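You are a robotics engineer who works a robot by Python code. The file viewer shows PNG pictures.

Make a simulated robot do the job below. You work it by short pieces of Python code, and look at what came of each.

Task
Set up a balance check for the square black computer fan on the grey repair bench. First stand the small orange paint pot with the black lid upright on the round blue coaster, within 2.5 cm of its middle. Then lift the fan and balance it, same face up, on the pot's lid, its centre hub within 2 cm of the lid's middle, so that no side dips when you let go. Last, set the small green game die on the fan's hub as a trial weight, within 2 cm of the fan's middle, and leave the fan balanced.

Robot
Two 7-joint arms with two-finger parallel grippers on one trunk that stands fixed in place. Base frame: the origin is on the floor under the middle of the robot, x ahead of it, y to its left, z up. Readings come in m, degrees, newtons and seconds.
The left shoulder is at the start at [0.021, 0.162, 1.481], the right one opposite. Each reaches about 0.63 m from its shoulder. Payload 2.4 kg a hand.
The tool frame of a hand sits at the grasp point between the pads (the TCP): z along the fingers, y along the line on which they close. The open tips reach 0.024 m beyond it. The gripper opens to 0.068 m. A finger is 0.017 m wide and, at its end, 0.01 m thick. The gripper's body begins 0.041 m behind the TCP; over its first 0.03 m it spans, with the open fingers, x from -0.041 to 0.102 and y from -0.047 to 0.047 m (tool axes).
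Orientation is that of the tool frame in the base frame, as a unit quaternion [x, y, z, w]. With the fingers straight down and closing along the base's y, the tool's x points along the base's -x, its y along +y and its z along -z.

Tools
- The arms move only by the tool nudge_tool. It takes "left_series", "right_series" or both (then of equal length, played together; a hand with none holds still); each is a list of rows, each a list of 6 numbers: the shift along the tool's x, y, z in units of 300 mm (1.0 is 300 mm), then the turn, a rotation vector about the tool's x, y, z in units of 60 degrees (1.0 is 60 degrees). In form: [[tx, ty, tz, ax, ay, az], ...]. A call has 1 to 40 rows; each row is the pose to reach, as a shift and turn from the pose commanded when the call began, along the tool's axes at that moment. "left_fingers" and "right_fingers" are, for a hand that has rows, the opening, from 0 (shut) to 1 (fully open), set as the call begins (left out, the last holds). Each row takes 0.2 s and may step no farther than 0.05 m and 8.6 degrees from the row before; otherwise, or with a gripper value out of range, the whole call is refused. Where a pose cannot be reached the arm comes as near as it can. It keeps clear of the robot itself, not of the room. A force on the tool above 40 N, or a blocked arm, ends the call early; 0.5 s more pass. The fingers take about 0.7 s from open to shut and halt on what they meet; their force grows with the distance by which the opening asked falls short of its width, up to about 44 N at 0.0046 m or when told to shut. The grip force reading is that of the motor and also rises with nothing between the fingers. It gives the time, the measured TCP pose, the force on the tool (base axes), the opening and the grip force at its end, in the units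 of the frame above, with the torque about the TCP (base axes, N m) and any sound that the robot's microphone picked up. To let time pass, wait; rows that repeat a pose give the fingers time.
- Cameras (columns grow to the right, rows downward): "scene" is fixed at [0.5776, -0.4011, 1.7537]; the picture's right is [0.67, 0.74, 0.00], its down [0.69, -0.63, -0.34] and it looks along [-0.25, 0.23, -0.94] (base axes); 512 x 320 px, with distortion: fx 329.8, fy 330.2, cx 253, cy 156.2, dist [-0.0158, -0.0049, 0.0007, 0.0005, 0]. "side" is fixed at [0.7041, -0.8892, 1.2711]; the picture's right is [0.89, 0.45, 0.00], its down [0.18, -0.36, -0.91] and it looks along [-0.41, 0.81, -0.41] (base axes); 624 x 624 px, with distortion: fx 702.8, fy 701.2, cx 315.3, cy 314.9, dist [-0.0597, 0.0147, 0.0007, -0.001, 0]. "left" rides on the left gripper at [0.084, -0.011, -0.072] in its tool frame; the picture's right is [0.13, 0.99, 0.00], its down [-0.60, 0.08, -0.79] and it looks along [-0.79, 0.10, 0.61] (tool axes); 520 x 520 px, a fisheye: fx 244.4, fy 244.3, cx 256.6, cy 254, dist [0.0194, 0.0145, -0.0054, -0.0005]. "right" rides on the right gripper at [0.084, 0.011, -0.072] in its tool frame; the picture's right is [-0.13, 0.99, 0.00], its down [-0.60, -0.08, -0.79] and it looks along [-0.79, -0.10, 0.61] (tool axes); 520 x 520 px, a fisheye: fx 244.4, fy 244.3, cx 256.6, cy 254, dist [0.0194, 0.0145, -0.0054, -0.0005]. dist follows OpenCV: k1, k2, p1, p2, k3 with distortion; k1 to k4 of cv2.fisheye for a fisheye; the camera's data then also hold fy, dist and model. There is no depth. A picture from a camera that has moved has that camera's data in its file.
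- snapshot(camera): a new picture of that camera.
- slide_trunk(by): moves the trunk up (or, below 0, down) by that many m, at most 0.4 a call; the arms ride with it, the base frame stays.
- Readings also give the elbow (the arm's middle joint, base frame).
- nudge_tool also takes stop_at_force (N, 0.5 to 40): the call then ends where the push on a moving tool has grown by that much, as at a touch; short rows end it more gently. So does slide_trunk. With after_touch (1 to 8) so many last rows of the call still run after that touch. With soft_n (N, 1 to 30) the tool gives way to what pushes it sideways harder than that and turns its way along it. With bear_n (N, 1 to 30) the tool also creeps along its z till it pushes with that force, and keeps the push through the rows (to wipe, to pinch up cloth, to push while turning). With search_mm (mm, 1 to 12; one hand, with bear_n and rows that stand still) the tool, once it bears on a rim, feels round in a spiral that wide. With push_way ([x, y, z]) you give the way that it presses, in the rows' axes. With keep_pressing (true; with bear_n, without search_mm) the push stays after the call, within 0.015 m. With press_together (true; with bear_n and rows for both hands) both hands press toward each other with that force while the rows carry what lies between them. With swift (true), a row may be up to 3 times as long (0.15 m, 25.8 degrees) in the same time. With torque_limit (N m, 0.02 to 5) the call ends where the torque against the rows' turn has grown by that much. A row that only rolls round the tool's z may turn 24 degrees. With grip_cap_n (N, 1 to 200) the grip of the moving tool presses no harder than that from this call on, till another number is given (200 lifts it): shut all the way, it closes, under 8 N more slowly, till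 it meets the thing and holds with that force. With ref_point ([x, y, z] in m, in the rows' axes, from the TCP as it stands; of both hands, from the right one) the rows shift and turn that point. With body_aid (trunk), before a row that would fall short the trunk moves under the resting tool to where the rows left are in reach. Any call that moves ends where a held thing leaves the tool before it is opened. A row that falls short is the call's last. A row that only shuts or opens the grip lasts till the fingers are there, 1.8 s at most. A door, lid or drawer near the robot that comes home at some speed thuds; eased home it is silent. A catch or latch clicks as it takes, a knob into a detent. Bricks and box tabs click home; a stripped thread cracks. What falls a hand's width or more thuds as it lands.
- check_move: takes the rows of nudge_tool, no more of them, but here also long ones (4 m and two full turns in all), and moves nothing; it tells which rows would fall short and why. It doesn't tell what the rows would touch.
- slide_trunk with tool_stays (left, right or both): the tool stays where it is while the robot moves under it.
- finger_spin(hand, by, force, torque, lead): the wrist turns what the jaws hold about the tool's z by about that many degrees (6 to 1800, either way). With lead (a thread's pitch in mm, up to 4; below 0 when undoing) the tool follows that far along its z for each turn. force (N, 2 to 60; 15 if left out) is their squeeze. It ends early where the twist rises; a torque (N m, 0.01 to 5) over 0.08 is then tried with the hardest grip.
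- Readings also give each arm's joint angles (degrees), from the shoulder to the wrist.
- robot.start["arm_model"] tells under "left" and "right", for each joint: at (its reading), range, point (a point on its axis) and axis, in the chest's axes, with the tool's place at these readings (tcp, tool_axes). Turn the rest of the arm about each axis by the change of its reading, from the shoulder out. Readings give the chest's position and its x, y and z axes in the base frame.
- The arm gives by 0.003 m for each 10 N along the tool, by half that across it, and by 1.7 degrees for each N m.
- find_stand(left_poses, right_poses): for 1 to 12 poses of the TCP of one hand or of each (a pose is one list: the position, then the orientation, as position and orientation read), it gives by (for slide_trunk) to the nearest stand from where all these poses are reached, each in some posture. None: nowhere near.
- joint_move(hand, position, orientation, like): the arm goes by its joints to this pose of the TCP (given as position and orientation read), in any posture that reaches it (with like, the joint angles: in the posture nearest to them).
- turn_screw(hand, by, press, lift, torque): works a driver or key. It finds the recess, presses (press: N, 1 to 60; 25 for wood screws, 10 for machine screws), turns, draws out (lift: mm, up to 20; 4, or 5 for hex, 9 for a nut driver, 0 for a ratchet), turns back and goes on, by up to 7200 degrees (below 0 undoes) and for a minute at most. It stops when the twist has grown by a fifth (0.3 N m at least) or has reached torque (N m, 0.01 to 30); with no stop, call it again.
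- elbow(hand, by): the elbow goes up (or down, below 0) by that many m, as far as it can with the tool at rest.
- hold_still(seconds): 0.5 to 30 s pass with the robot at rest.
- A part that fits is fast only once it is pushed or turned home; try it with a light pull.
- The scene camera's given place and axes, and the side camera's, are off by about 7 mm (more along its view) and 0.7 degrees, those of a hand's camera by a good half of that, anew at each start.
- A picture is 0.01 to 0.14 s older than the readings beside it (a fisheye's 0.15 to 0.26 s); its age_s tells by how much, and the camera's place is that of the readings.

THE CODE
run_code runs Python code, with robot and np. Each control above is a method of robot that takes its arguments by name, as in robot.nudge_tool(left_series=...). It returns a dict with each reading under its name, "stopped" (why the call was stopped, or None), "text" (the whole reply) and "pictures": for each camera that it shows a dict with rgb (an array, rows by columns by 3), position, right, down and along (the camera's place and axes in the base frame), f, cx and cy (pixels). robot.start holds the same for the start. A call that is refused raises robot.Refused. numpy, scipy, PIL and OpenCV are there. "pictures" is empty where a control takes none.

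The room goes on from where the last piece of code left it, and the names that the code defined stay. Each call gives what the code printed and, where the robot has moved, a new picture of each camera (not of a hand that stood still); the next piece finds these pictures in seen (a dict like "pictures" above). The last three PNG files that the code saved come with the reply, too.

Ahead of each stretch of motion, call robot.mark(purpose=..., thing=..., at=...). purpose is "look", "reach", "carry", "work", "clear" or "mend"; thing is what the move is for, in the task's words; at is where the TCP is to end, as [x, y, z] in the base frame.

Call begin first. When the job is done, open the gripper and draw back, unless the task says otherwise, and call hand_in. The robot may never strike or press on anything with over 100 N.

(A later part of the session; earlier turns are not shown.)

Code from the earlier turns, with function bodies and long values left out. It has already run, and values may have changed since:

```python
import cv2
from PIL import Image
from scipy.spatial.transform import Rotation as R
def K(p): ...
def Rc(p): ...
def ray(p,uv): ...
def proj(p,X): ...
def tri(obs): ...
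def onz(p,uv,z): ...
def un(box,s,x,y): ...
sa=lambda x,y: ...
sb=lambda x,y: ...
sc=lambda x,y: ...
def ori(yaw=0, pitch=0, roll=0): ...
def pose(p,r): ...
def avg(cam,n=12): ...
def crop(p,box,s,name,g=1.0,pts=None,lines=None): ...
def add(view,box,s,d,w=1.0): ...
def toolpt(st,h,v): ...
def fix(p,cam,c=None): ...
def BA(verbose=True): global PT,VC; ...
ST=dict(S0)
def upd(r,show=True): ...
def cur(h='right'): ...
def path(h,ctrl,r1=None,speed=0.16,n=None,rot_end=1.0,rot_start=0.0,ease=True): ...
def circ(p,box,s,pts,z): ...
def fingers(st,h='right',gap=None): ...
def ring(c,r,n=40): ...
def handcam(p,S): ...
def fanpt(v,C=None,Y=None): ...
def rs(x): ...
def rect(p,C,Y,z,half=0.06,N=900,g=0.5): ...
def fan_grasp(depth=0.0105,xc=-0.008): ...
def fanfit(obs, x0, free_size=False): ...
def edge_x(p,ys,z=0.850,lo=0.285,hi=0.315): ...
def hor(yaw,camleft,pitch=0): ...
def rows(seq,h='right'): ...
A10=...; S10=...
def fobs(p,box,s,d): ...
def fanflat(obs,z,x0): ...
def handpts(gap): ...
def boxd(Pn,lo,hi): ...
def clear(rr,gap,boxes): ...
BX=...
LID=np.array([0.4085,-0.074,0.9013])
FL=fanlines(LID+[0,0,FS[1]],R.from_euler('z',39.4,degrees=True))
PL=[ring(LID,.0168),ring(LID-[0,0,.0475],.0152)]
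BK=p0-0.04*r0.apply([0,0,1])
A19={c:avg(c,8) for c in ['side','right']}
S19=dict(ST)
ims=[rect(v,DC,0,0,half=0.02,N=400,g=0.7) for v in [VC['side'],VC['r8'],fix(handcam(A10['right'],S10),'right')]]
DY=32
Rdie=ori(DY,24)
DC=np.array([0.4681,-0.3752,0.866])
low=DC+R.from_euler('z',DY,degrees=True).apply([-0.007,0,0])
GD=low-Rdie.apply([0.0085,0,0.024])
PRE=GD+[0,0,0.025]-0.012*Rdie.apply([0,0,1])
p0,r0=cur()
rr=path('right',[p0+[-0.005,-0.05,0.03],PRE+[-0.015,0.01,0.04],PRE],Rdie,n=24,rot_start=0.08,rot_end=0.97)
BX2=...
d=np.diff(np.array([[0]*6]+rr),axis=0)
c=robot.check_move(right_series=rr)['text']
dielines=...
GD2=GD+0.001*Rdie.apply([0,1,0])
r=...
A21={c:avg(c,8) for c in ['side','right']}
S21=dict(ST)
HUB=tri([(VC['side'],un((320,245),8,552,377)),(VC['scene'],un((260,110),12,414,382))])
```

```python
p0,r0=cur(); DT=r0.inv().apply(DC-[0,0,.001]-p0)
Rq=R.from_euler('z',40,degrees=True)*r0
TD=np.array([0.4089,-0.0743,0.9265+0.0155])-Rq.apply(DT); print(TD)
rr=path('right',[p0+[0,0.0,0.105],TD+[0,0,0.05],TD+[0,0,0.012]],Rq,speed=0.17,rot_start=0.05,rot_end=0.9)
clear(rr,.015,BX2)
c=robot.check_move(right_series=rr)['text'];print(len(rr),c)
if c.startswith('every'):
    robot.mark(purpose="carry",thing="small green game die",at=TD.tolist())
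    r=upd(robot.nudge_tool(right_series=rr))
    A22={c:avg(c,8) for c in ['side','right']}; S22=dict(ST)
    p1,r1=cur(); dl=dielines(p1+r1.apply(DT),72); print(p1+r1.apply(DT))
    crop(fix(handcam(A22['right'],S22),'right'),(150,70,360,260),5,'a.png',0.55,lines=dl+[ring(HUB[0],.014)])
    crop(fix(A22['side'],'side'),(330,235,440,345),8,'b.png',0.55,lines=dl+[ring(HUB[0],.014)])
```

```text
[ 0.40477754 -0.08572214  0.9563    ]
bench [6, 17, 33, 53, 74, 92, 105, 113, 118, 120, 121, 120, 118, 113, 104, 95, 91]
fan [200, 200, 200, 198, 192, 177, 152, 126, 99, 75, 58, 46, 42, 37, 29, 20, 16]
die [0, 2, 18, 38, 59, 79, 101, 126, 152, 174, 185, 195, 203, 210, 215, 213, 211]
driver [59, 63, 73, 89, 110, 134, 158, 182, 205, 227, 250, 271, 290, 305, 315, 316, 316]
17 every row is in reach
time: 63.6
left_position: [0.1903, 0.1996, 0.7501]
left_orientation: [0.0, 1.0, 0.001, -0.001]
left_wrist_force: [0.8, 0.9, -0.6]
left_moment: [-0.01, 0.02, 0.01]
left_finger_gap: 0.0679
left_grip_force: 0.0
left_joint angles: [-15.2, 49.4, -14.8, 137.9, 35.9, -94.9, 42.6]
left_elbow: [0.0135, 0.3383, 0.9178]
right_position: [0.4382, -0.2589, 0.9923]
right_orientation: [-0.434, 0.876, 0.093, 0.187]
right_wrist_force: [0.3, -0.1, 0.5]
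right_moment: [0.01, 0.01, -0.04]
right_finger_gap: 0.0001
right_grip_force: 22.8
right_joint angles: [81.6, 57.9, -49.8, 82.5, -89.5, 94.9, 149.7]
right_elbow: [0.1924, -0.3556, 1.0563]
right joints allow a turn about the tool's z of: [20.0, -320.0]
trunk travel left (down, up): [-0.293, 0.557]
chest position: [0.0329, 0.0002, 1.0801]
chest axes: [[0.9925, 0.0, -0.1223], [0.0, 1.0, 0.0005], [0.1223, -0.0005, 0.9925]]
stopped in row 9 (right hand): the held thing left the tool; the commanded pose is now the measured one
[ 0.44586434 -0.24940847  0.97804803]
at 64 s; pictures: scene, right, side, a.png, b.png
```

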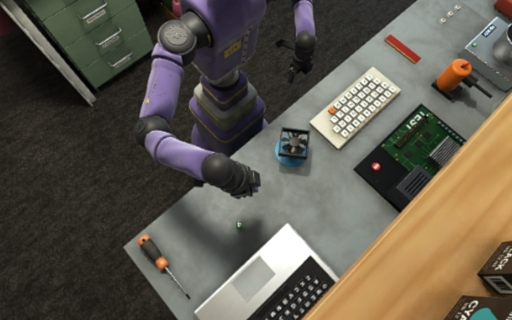

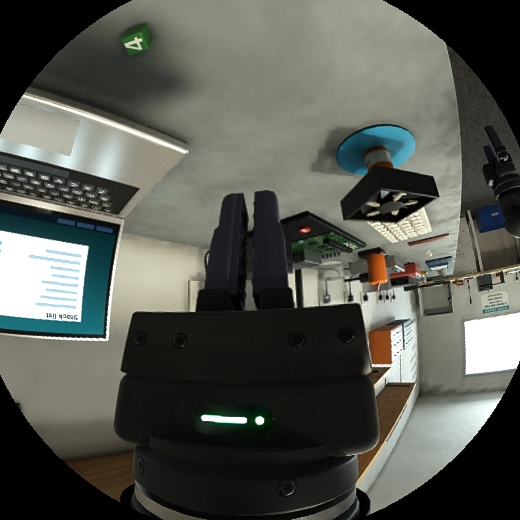

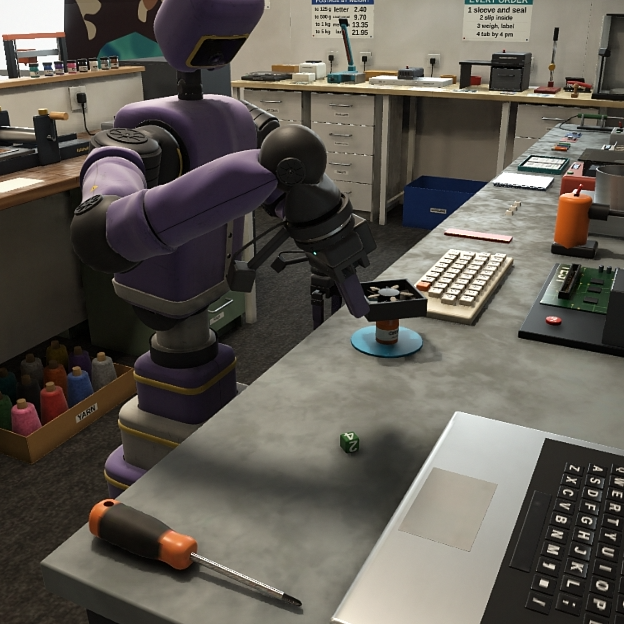

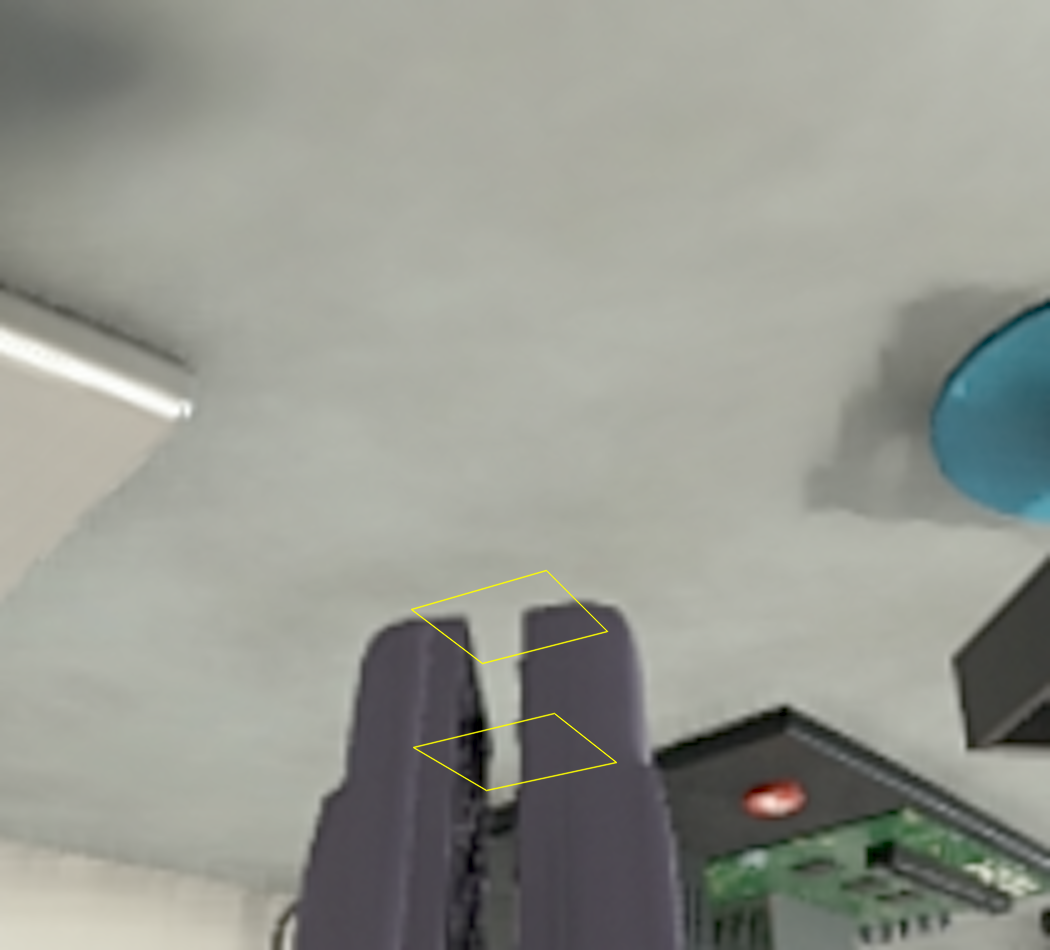

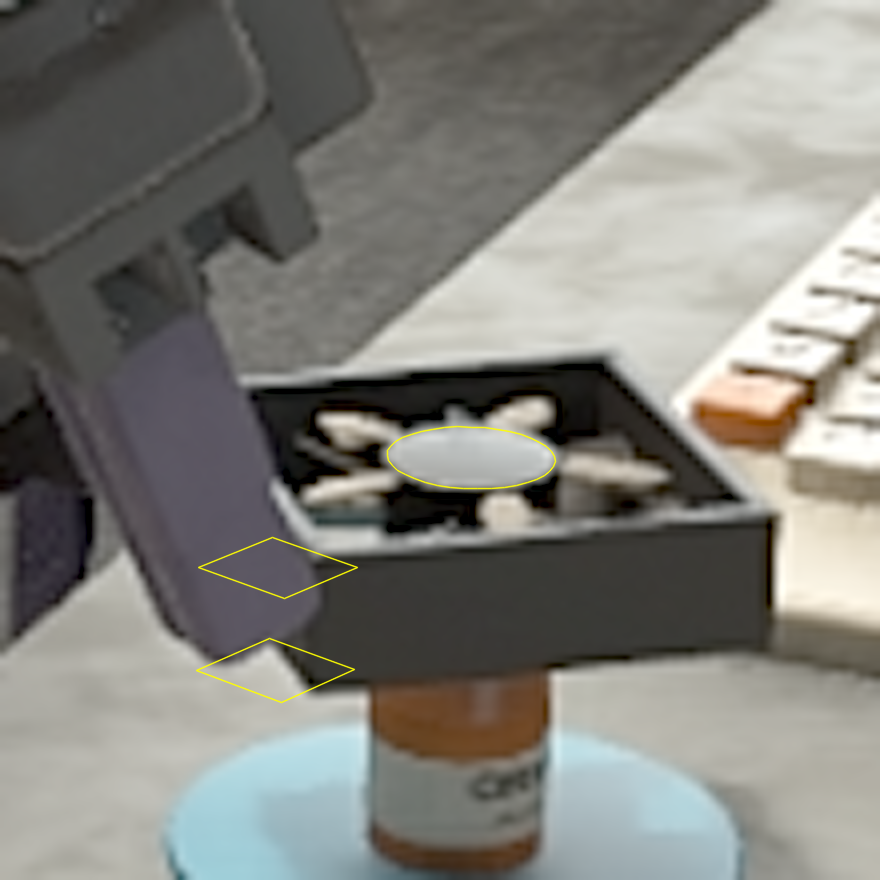

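```python
robot.mark(purpose="mend",thing="small green game die",at=[0.46,-0.335,0.879])
r=upd(robot.hold_still(seconds=0.5))
A23={c:avg(c,12) for c in ['side','right','scene']}; S23=dict(ST)
def green(p,box):
    a=p['f32'][box[1]:box[3],box[0]:box[2]];m=(a[...,1]>a[...,0]*1.25+2)&(a[...,1]>a[...,2]*1.25+2)
    ys,xs=np.nonzero(m); hull=cv2.convexHull(np.c_[xs,ys].astype(np.int32));M=cv2.moments(hull)
    return (box[0]+M['m10']/M['m00'],box[1]+M['m01']/M['m00'])
vs=[fix(A23['side'],'side'),fix(A23['scene'],'scene'),fix(handcam(A23['right'],S23),'right')]
uv=[green(vs[0],(250,380,430,520)),green(vs[1],(200,195,280,260)),green(vs[2],(60,0,260,110))]
Dm=tri(list(zip(vs,uv)));print(uv,Dm)
DC=np.r_[Dm[0][:2],0.866]
Image.fromarray(np.hstack([rect(v,DC,0,0,half=0.025,N=450,g=0.6) for v in vs])).save('c.png')
u=np.round(uv[0]).astype(int);crop(vs[0],(u[0]-20,u[1]-20,u[0]+20,u[1]+20),16,'a.png',0.6)
u=np.round(uv[2]).astype(int);crop(vs[2],(u[0]-25,max(0,u[1]-25),u[0]+25,u[1]+25),14,'b.png',0.6)
```

```text
time: 64.1
left_position: [0.1903, 0.1996, 0.7501]
left_orientation: [0.0, 1.0, 0.001, -0.001]
left_wrist_force: [0.2, -0.1, 0.0]
left_mean force: [-0.01, 0.14, 0.03]
left_moment: [-0.01, 0.01, 0.03]
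left_finger_gap: 0.0679
left_grip_force: 0.1
left_joint angles: [-15.2, 49.4, -14.8, 137.9, 35.9, -94.9, 42.6]
left_elbow: [0.0135, 0.3383, 0.9178]
right_position: [0.4383, -0.259, 0.9921]
right_orientation: [-0.433, 0.877, 0.094, 0.186]
right_wrist_force: [0.4, 0.3, 0.2]
right_mean force: [0.05, -0.03, 0.48]
right_moment: [0.01, 0.01, 0.0]
right_finger_gap: 0.0001
right_grip_force: 22.5
right_joint angles: [81.6, 57.9, -49.8, 82.3, -89.4, 94.9, 149.6]
right_elbow: [0.1924, -0.3556, 1.0563]
trunk travel left (down, up): [-0.293, 0.557]
chest position: [0.0329, 0.0003, 1.0801]
chest axes: [[0.9925, 0.0001, -0.1224], [0.0, 1.0, 0.0005], [0.1224, -0.0005, 0.9925]]
[(349.52222222222224, 442.51234567901236), (240.55555555555554, 226.22222222222223), (134.5935127674258, 40.161490683229815)] (array([ 0.4698, -0.3306,  0.857 ]), [0.003, 0.0033, 0.0012])
at 64 s; pictures: scene, side, c.png, a.png, b.png
```

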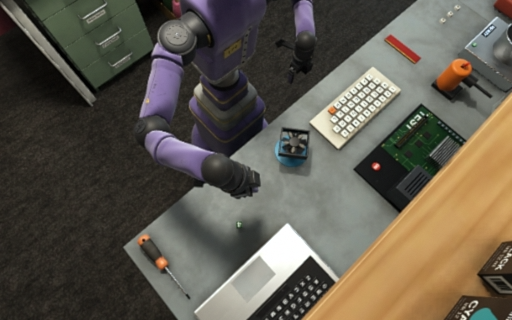

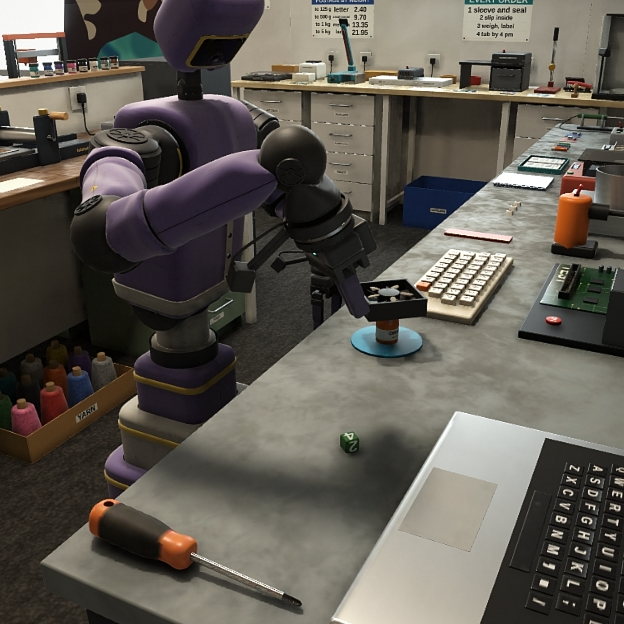

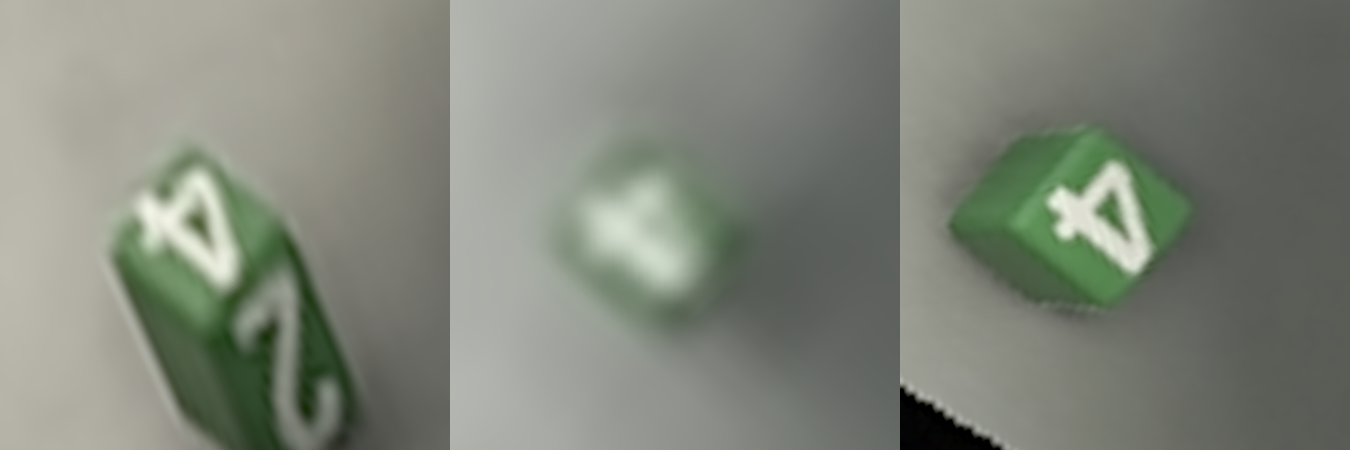

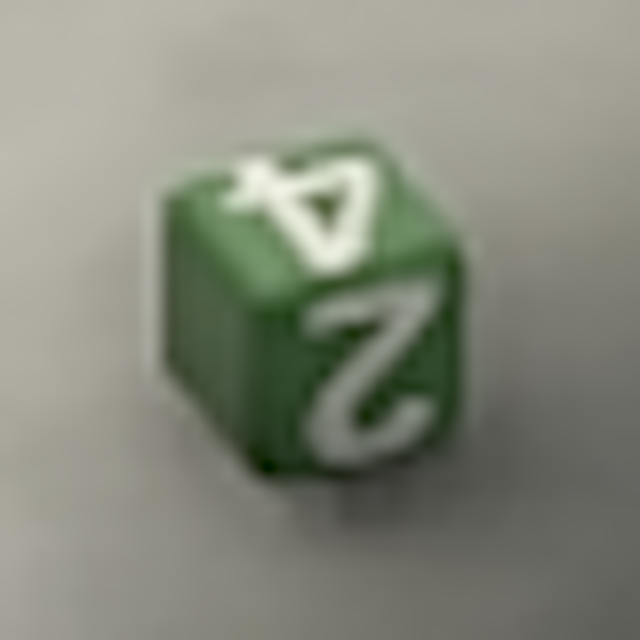

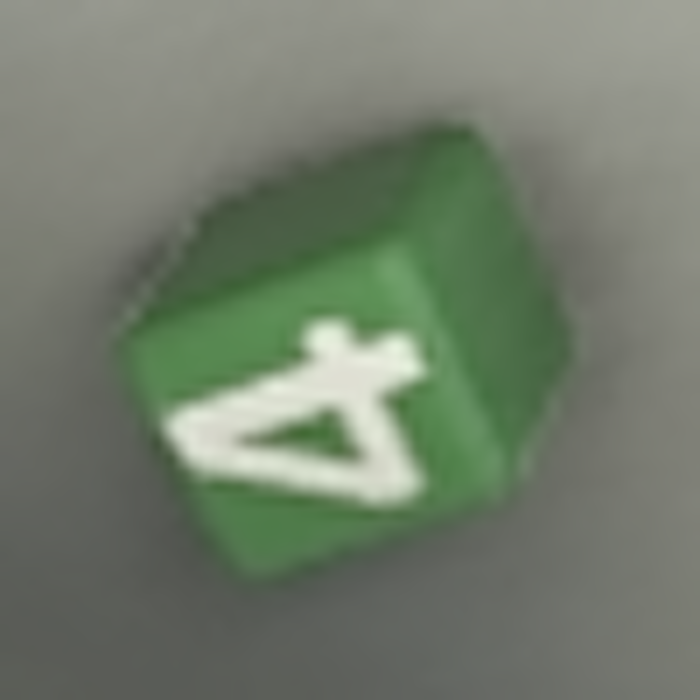

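```python
DC=np.array([0.4672,-0.3308,0.866]);DY=50
def diegrasp(pt):
    Rr=ori(DY,pt); z=0.8517-Rr.apply([.0085,0,.024])[2]; a=Rr.apply([0,0,1]); cz=0.858
    return np.r_[DC[:2],cz]+a*(z-cz)/a[2],Rr
for pt in (8,12,16):
    G_,R_=diegrasp(pt)
    for yw in (65,80):
        Rq=ori(yw,pt)
        print(pt,yw,G_.round(4),robot.check_move(right_series=rows([(G_+[0,0,.03],R_),(G_,R_),(G_+[0,0.02,.08],R_),((0.407,-0.079,0.985),Rq),((0.407,-0.079,0.952),Rq),((0.405,-0.085,0.99),Rq),((0.38,-0.2,1.01),ori(60,25))]))['text'])
```

```text
8 65 [ 0.4655 -0.3328  0.8766] every row is in reach
8 80 [ 0.4655 -0.3328  0.8766] every row is in reach
12 65 [ 0.4646 -0.3339  0.8769] every row is in reach
12 80 [ 0.4646 -0.3339  0.8769] every row is in reach
16 65 [ 0.4637 -0.335   0.8771] every row is in reach
16 80 [ 0.4637 -0.335   0.8771] every row is in reach
at 64 s; pictures: scene, side
```

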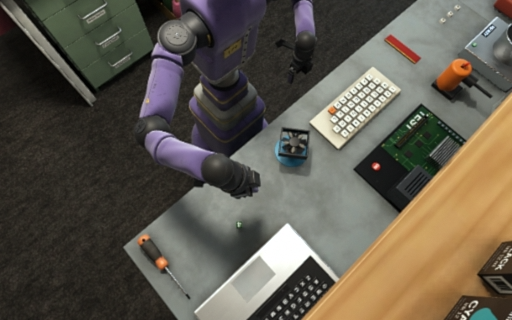

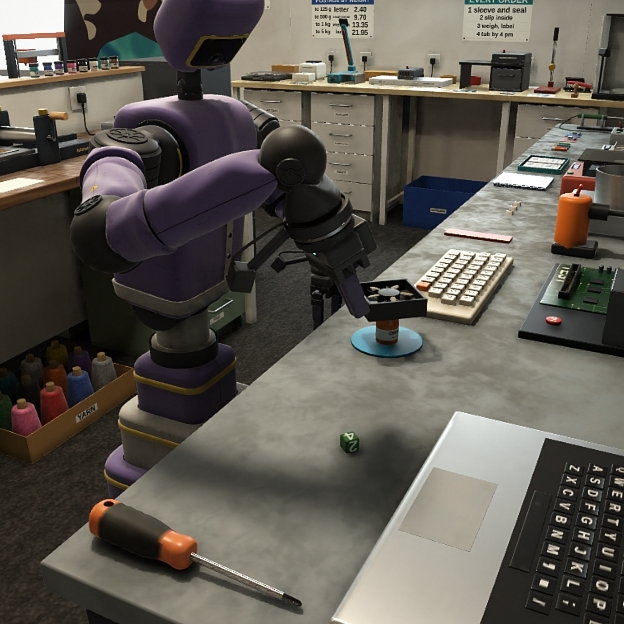

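```python
GD,Rdie=diegrasp(8)
robot.mark(purpose="mend",thing="small green game die",at=GD.tolist())
rr=path('right',[GD+[0,0,0.085],GD+[0,0,0.012]],Rdie,speed=0.12)
r=upd(robot.nudge_tool(right_series=rr,right_fingers=0.48))
A24={c:avg(c,10) for c in ['side','right']}; S24=dict(ST)
crop(fix(handcam(A24['right'],S24),'right'),(180,150,330,280),6,'a.png',0.6,lines=dielines(DC,DY)+fingers(S24))
crop(fix(A24['side'],'side'),(305,385,385,465),9,'b.png',0.55,lines=dielines(DC,DY)+fingers(S24))
```

```text
time: 66.5
left_position: [0.1902, 0.1996, 0.7501]
left_orientation: [0.0, 1.0, 0.001, -0.001]
left_wrist_force: [-0.1, 0.6, -1.0]
left_moment: [-0.02, 0.01, 0.01]
left_finger_gap: 0.0679
left_grip_force: 0.0
left_joint angles: [-15.3, 49.4, -14.7, 138.0, 35.8, -94.8, 42.6]
left_elbow: [0.0127, 0.34, 0.9176]
right_position: [0.4646, -0.334, 0.8896]
right_orientation: [-0.423, 0.904, 0.028, 0.063]
right_wrist_force: [0.2, 0.6, -0.1]
right_moment: [-0.02, 0.02, 0.03]
right_finger_gap: 0.033
right_grip_force: 0.1
right_joint angles: [80.7, 47.0, -60.0, 49.8, -104.0, 91.1, 129.1]
right_elbow: [0.2246, -0.319, 1.0432]
right joints allow a turn about the tool's z of: [40.0, -300.0]
trunk travel left (down, up): [-0.293, 0.557]
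chest position: [0.0332, 0.0003, 1.0801]
chest axes: [[0.9925, 0.0001, -0.1226], [0.0, 1.0, 0.0005], [0.1226, -0.0005, 0.9925]]
at 67 s; pictures: scene, right, side, a.png, b.png
```

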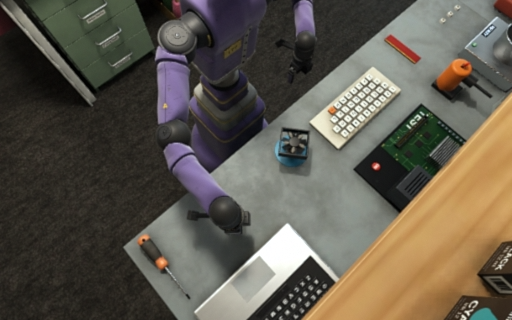

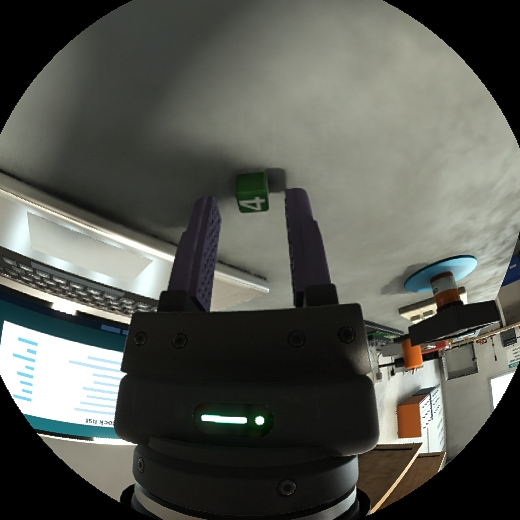

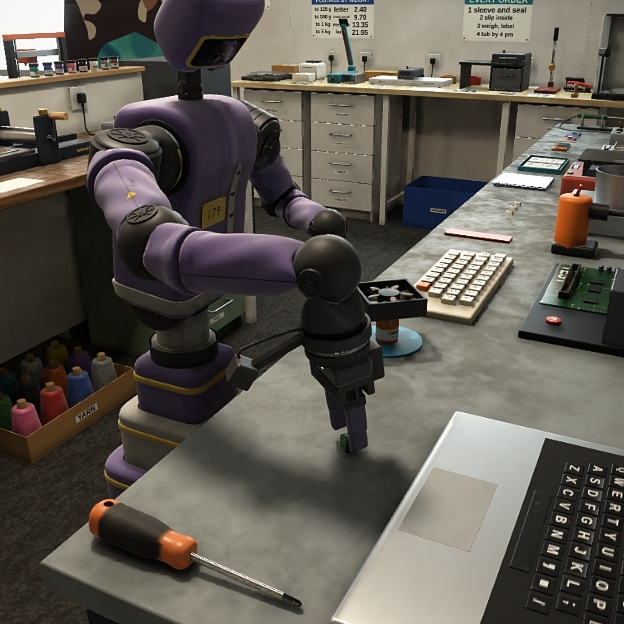

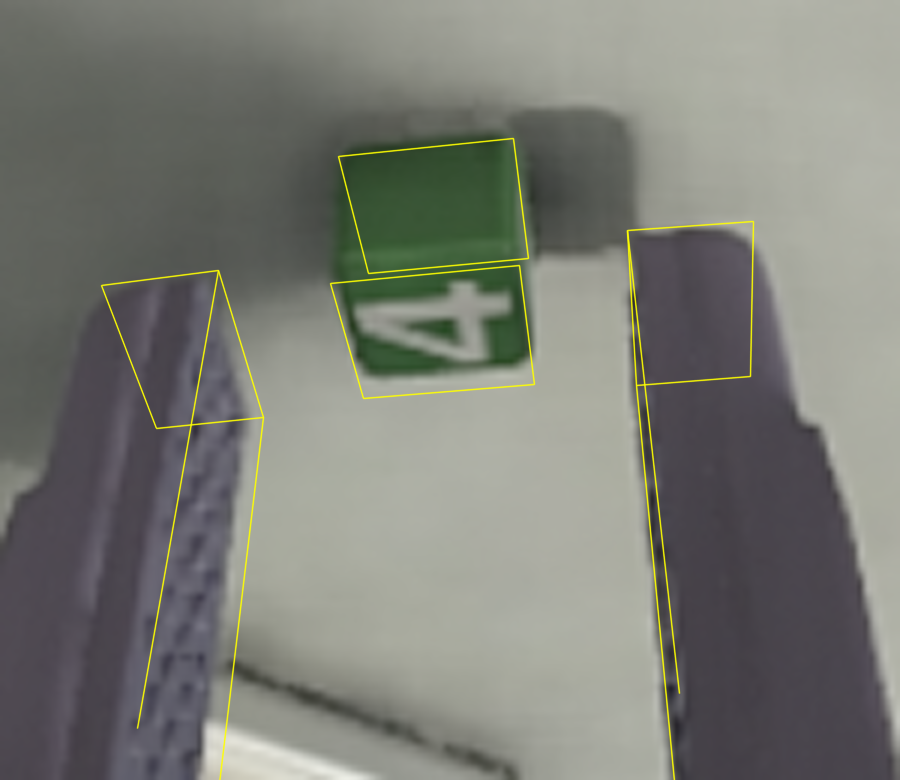

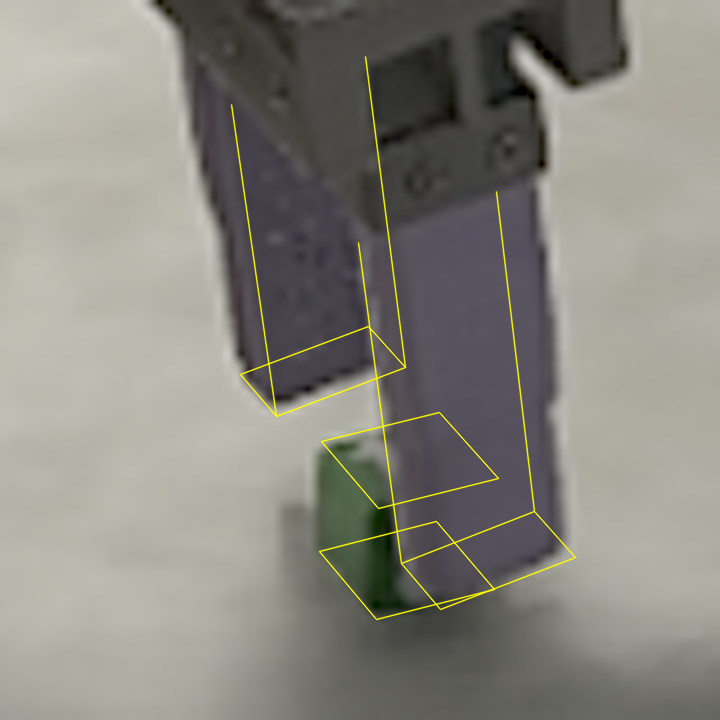

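```python
p0,r0=cur()
r=upd(robot.nudge_tool(right_series=path('right',[p0+[0.0003,0.0006,-0.0135]],n=4,ease=False),stop_at_force=3),False); print(r['stopped'],r['right_position'],r['right_wrist_force'])
r=upd(robot.nudge_tool(right_series=[[0]*6],right_fingers=0.0,grip_cap_n=22))
A25={c:avg(c,10) for c in ['side','right']}; S25=dict(ST)
crop(fix(handcam(A25['right'],S25),'right'),(180,150,330,280),6,'a.png',0.55)
crop(fix(A25['side'],'side'),(305,385,385,465),9,'b.png',0.55,lines=dielines(DC,DY))
```

```text
None [0.4655, -0.3343, 0.8758] [-0.5, 0.0, -0.5]
time: 69.0
left_position: [0.1903, 0.1996, 0.75]
left_orientation: [0.0, 1.0, 0.001, -0.001]
left_wrist_force: [0.0, -0.8, 0.3]
left_mean force: [-0.2, 0.04, 0.15]
left_moment: [0.01, 0.01, 0.02]
left_finger_gap: 0.0679
left_grip_force: 0.1
left_joint angles: [-15.2, 49.4, -14.7, 138.0, 35.8, -94.8, 42.6]
left_elbow: [0.0127, 0.34, 0.9176]
right_position: [0.4659, -0.3338, 0.8759]
right_orientation: [-0.423, 0.904, 0.028, 0.061]
right_wrist_force: [-0.6, 0.2, 0.4]
right_mean force: [-0.05, -0.06, 0.18]
right_moment: [0.01, -0.01, 0.0]
right_finger_gap: 0.0149
right_grip_force: 20.4
right_joint angles: [79.2, 46.2, -60.3, 48.6, -104.2, 89.0, 128.5]
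right_elbow: [0.2251, -0.3196, 1.035]
right joints allow a turn about the tool's z of: [40.0, -300.0]
trunk travel left (down, up): [-0.293, 0.557]
chest position: [0.0332, 0.0003, 1.0801]
chest axes: [[0.9924, 0.0001, -0.1227], [0.0, 1.0, 0.0005], [0.1227, -0.0005, 0.9924]]
at 69 s; pictures: scene, right, side, a.png, b.png
```

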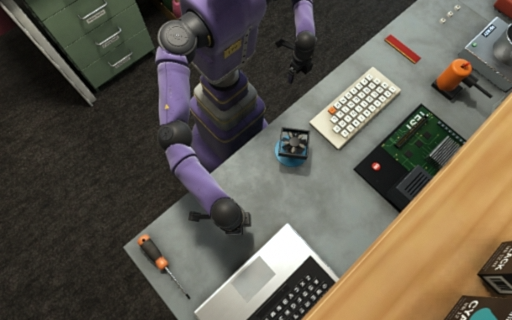

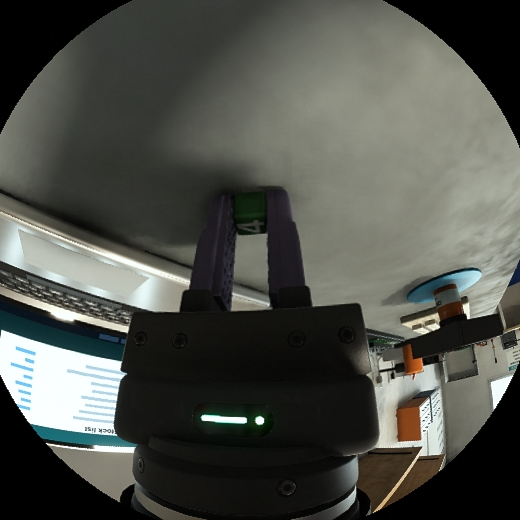

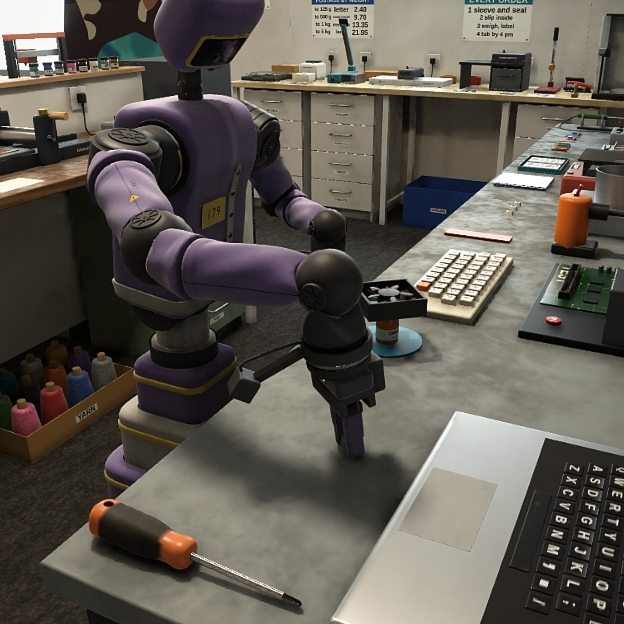

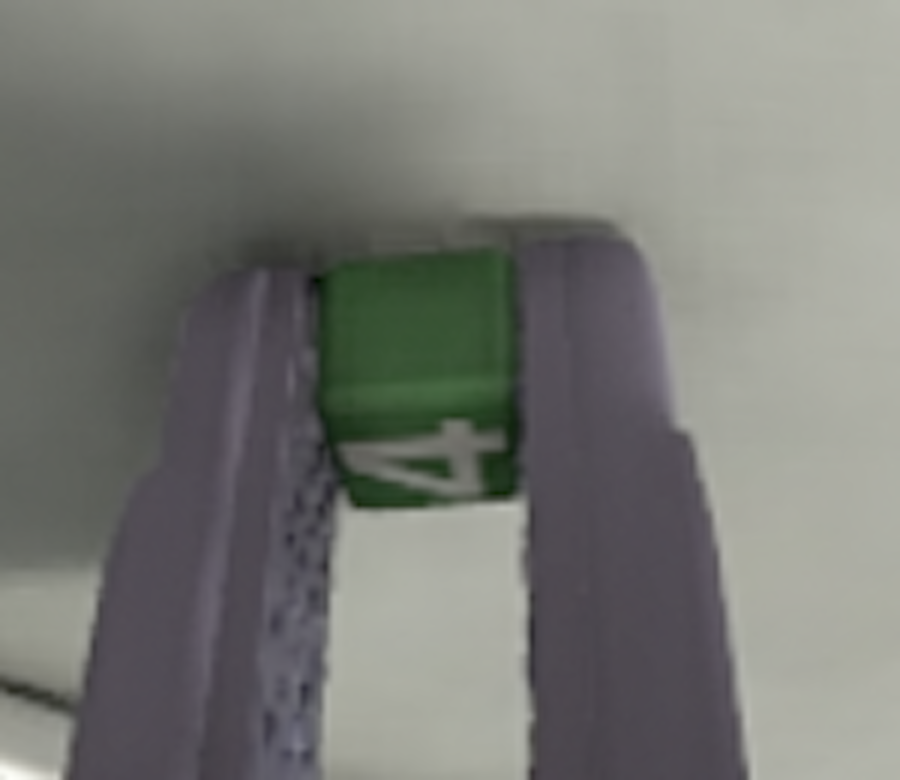

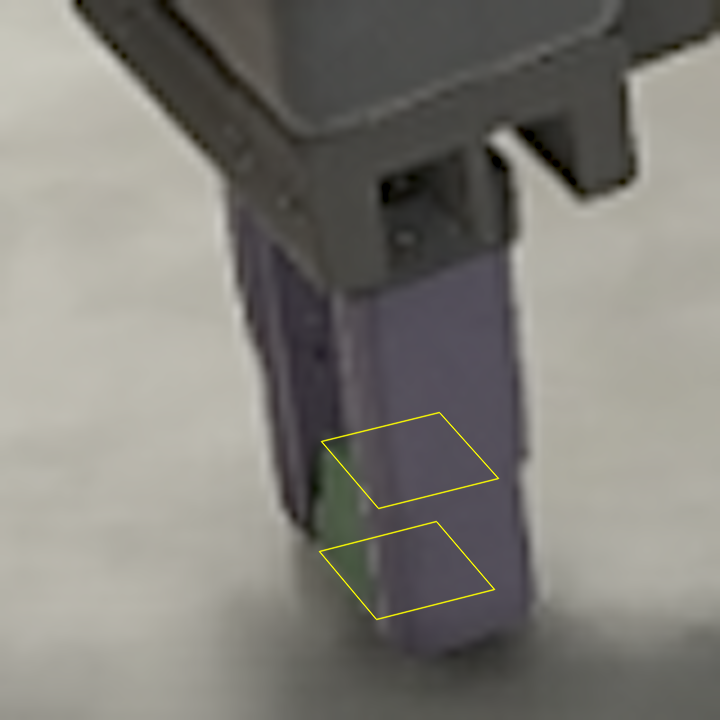

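```python
p0,r0=cur(); DT=r0.inv().apply(DC-[0,0,.0007]-p0)
Rq=R.from_euler('z',30,degrees=True)*r0
TD=np.array([0.4089,-0.0743,0.9265+0.0153])-Rq.apply(DT); print(TD)
rr=path('right',[p0+[-0.005,0.02,0.10],TD+[0,0,0.04],TD+[0,0,0.012]],Rq,speed=0.14,rot_start=0.05,rot_end=0.9)
clear(rr,.015,{k:BX2[k] for k in ('bench','fan')})
c=robot.check_move(right_series=rr)['text'];print(len(rr),c)
if c.startswith('every'):
    robot.mark(purpose="carry",thing="small green game die",at=TD.tolist())
    r=upd(robot.nudge_tool(right_series=rr))
    A26={c:avg(c,8) for c in ['side','right']}; S26=dict(ST)
    p1,r1=cur(); dl=dielines(p1+r1.apply(DT),80); print(p1+r1.apply(DT))
    crop(fix(handcam(A26['right'],S26),'right'),(150,90,360,280),5,'a.png',0.55,lines=dl+[ring(HUB[0],.014)])
    crop(fix(A26['side'],'side'),(330,235,440,345),8,'b.png',0.55,lines=dl+[ring(HUB[0],.014)])
```

```text
[ 0.40927417 -0.07754808  0.9524    ]
bench [2, 10, 22, 38, 55, 72, 86, 97, 104, 107, 109, 110, 109, 107, 104, 98, 91, 88]
fan [146, 144, 141, 138, 134, 129, 122, 105, 83, 63, 45, 37, 34, 32, 28, 22, 16, 13]
18 every row is in reach
time: 73.8
left_position: [0.1904, 0.2014, 0.7494]
left_orientation: [0.0, 1.0, 0.0, -0.001]
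left_wrist_force: [0.7, -0.1, -0.7]
left_moment: [0.01, 0.03, 0.02]
left_finger_gap: 0.0679
left_grip_force: 0.1
left_joint angles: [-15.3, 49.4, -14.7, 138.1, 35.9, -94.9, 42.7]
left_elbow: [0.0127, 0.34, 0.9176]
right_position: [0.409, -0.0772, 0.9646]
right_orientation: [-0.64, 0.765, 0.043, 0.055]
right_wrist_force: [0.4, -0.8, 0.2]
right_moment: [-0.02, -0.04, -0.01]
right_finger_gap: 0.0149
right_grip_force: 20.5
right_joint angles: [90.8, 31.4, -68.7, 91.4, -92.5, 100.4, 159.0]
right_elbow: [0.2662, -0.2675, 1.0625]
right joints allow a turn about the tool's z of: [10.0, -330.0]
trunk travel left (down, up): [-0.293, 0.557]
chest position: [0.0334, -0.0003, 1.0785]
chest axes: [[0.9924, -0.0001, -0.1229], [0.0, 1.0, -0.0006], [0.1229, 0.0006, 0.9924]]
[ 0.40869271 -0.07390035  0.95401379]
at 74 s; pictures: scene, right, side, a.png, b.png
```

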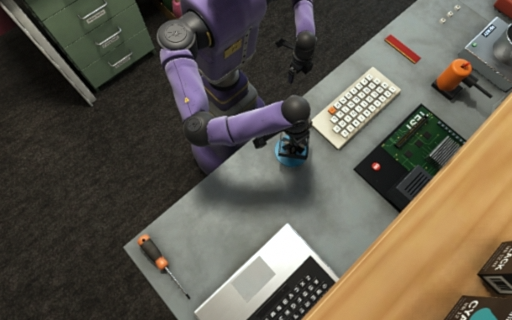

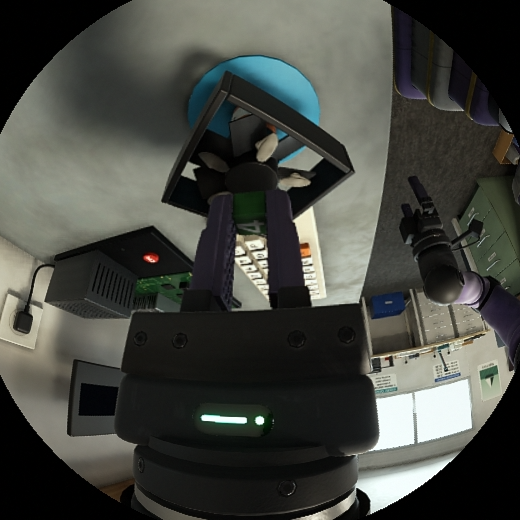

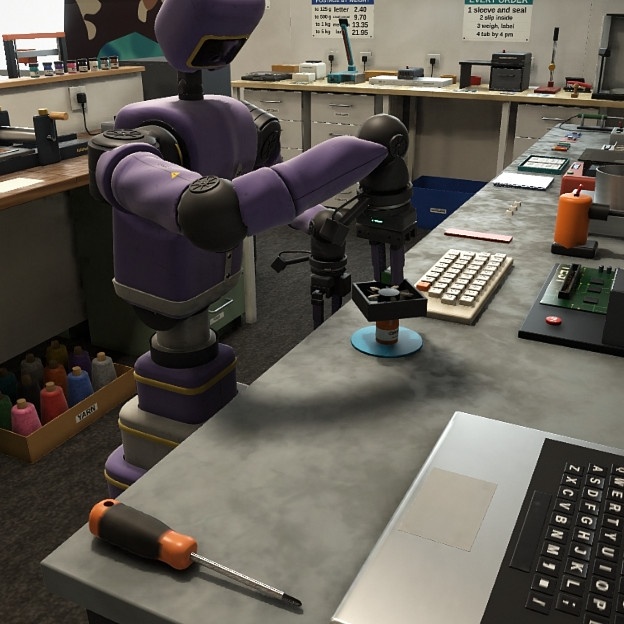

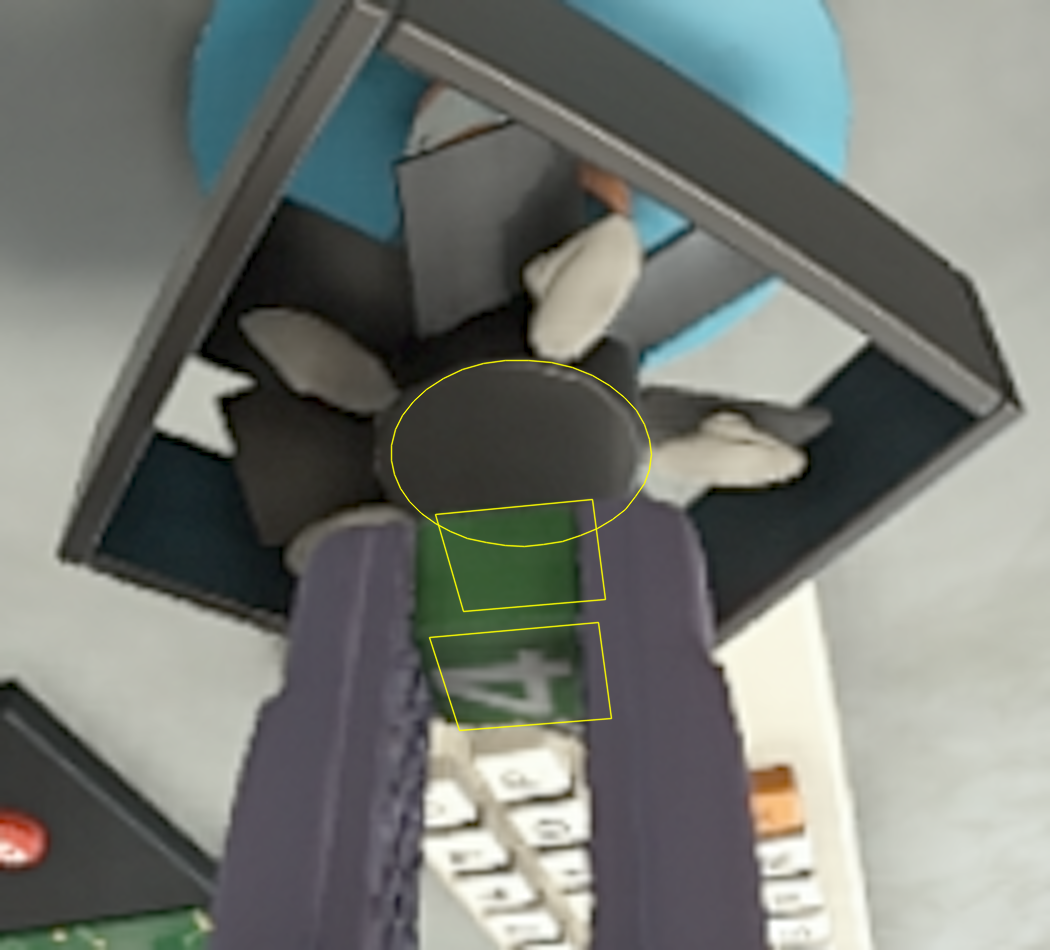

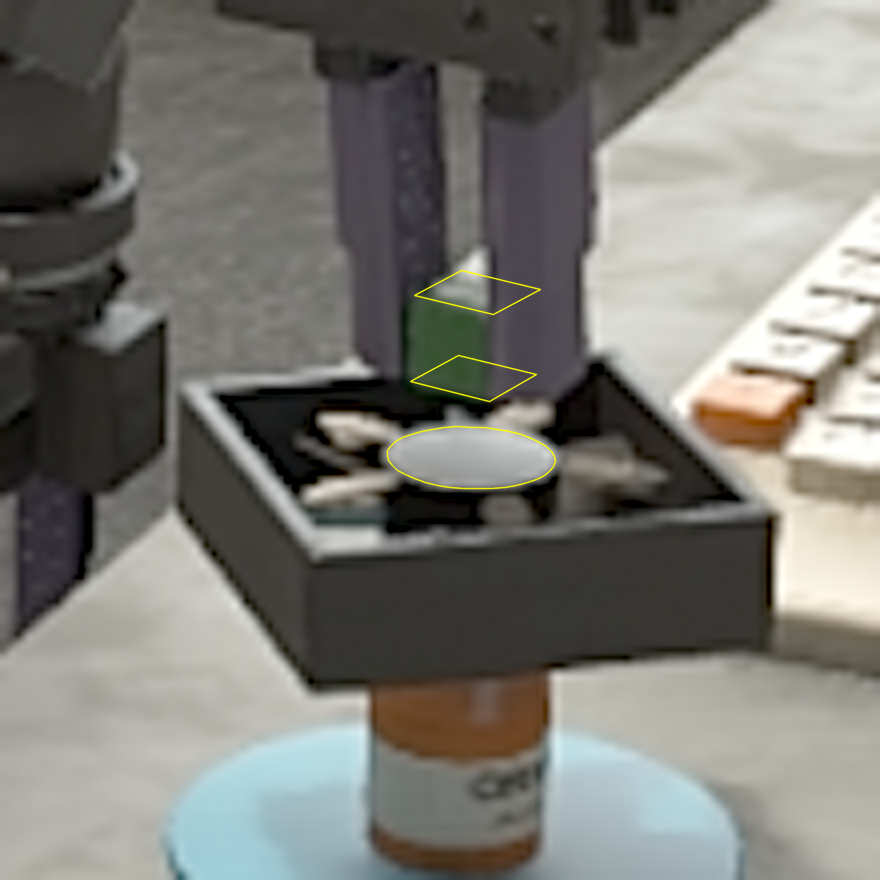

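```python
p0,r0=cur()
seq=[(p0+[0.0003*min(1,dz/7),0.0008*min(1,dz/7),-dz/1000],r0) for dz in (2,4.5,7,8.8,10,11,11.8,12.6,13.4,14.2)]
r=upd(robot.nudge_tool(right_series=rows(seq),stop_at_force=1.8))
A27={c:avg(c,8) for c in ['side','right']}; S27=dict(ST)
crop(fix(handcam(A27['right'],S27),'right'),(150,90,360,280),5,'a.png',0.55)
crop(fix(A27['side'],'side'),(330,235,440,345),8,'b.png',0.55)
```

```text
time: 76.3
left_position: [0.1904, 0.2015, 0.7493]
left_orientation: [0.0, 1.0, 0.0, -0.001]
left_wrist_force: [-0.8, 0.3, 0.7]
left_moment: [0.01, -0.02, 0.03]
left_finger_gap: 0.0679
left_grip_force: 0.0
left_joint angles: [-15.2, 49.4, -14.7, 138.1, 35.9, -94.9, 42.6]
left_elbow: [0.0127, 0.34, 0.9176]
right_position: [0.4077, -0.077, 0.9524]
right_orientation: [-0.64, 0.765, 0.043, 0.055]
right_wrist_force: [0.4, -0.2, 1.7]
right_moment: [0.02, 0.0, 0.0]
right_finger_gap: 0.0149
right_grip_force: 20.3
right_joint angles: [89.2, 31.8, -69.4, 92.1, -93.7, 98.9, 158.9]
right_elbow: [0.2641, -0.2666, 1.0583]
right joints allow a turn about the tool's z of: [10.0, -330.0]
trunk travel left (down, up): [-0.292, 0.557]
chest position: [0.0333, -0.0002, 1.0785]
chest axes: [[0.9924, -0.0001, -0.1228], [0.0, 1.0, -0.0007], [0.1228, 0.0007, 0.9924]]
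stopped in row 10 (right hand): the force on the tool changed by as much as was asked; the commanded pose now lies on the row's line, as far along as the tool got
at 76 s; pictures: scene, right, side, a.png, b.png
```

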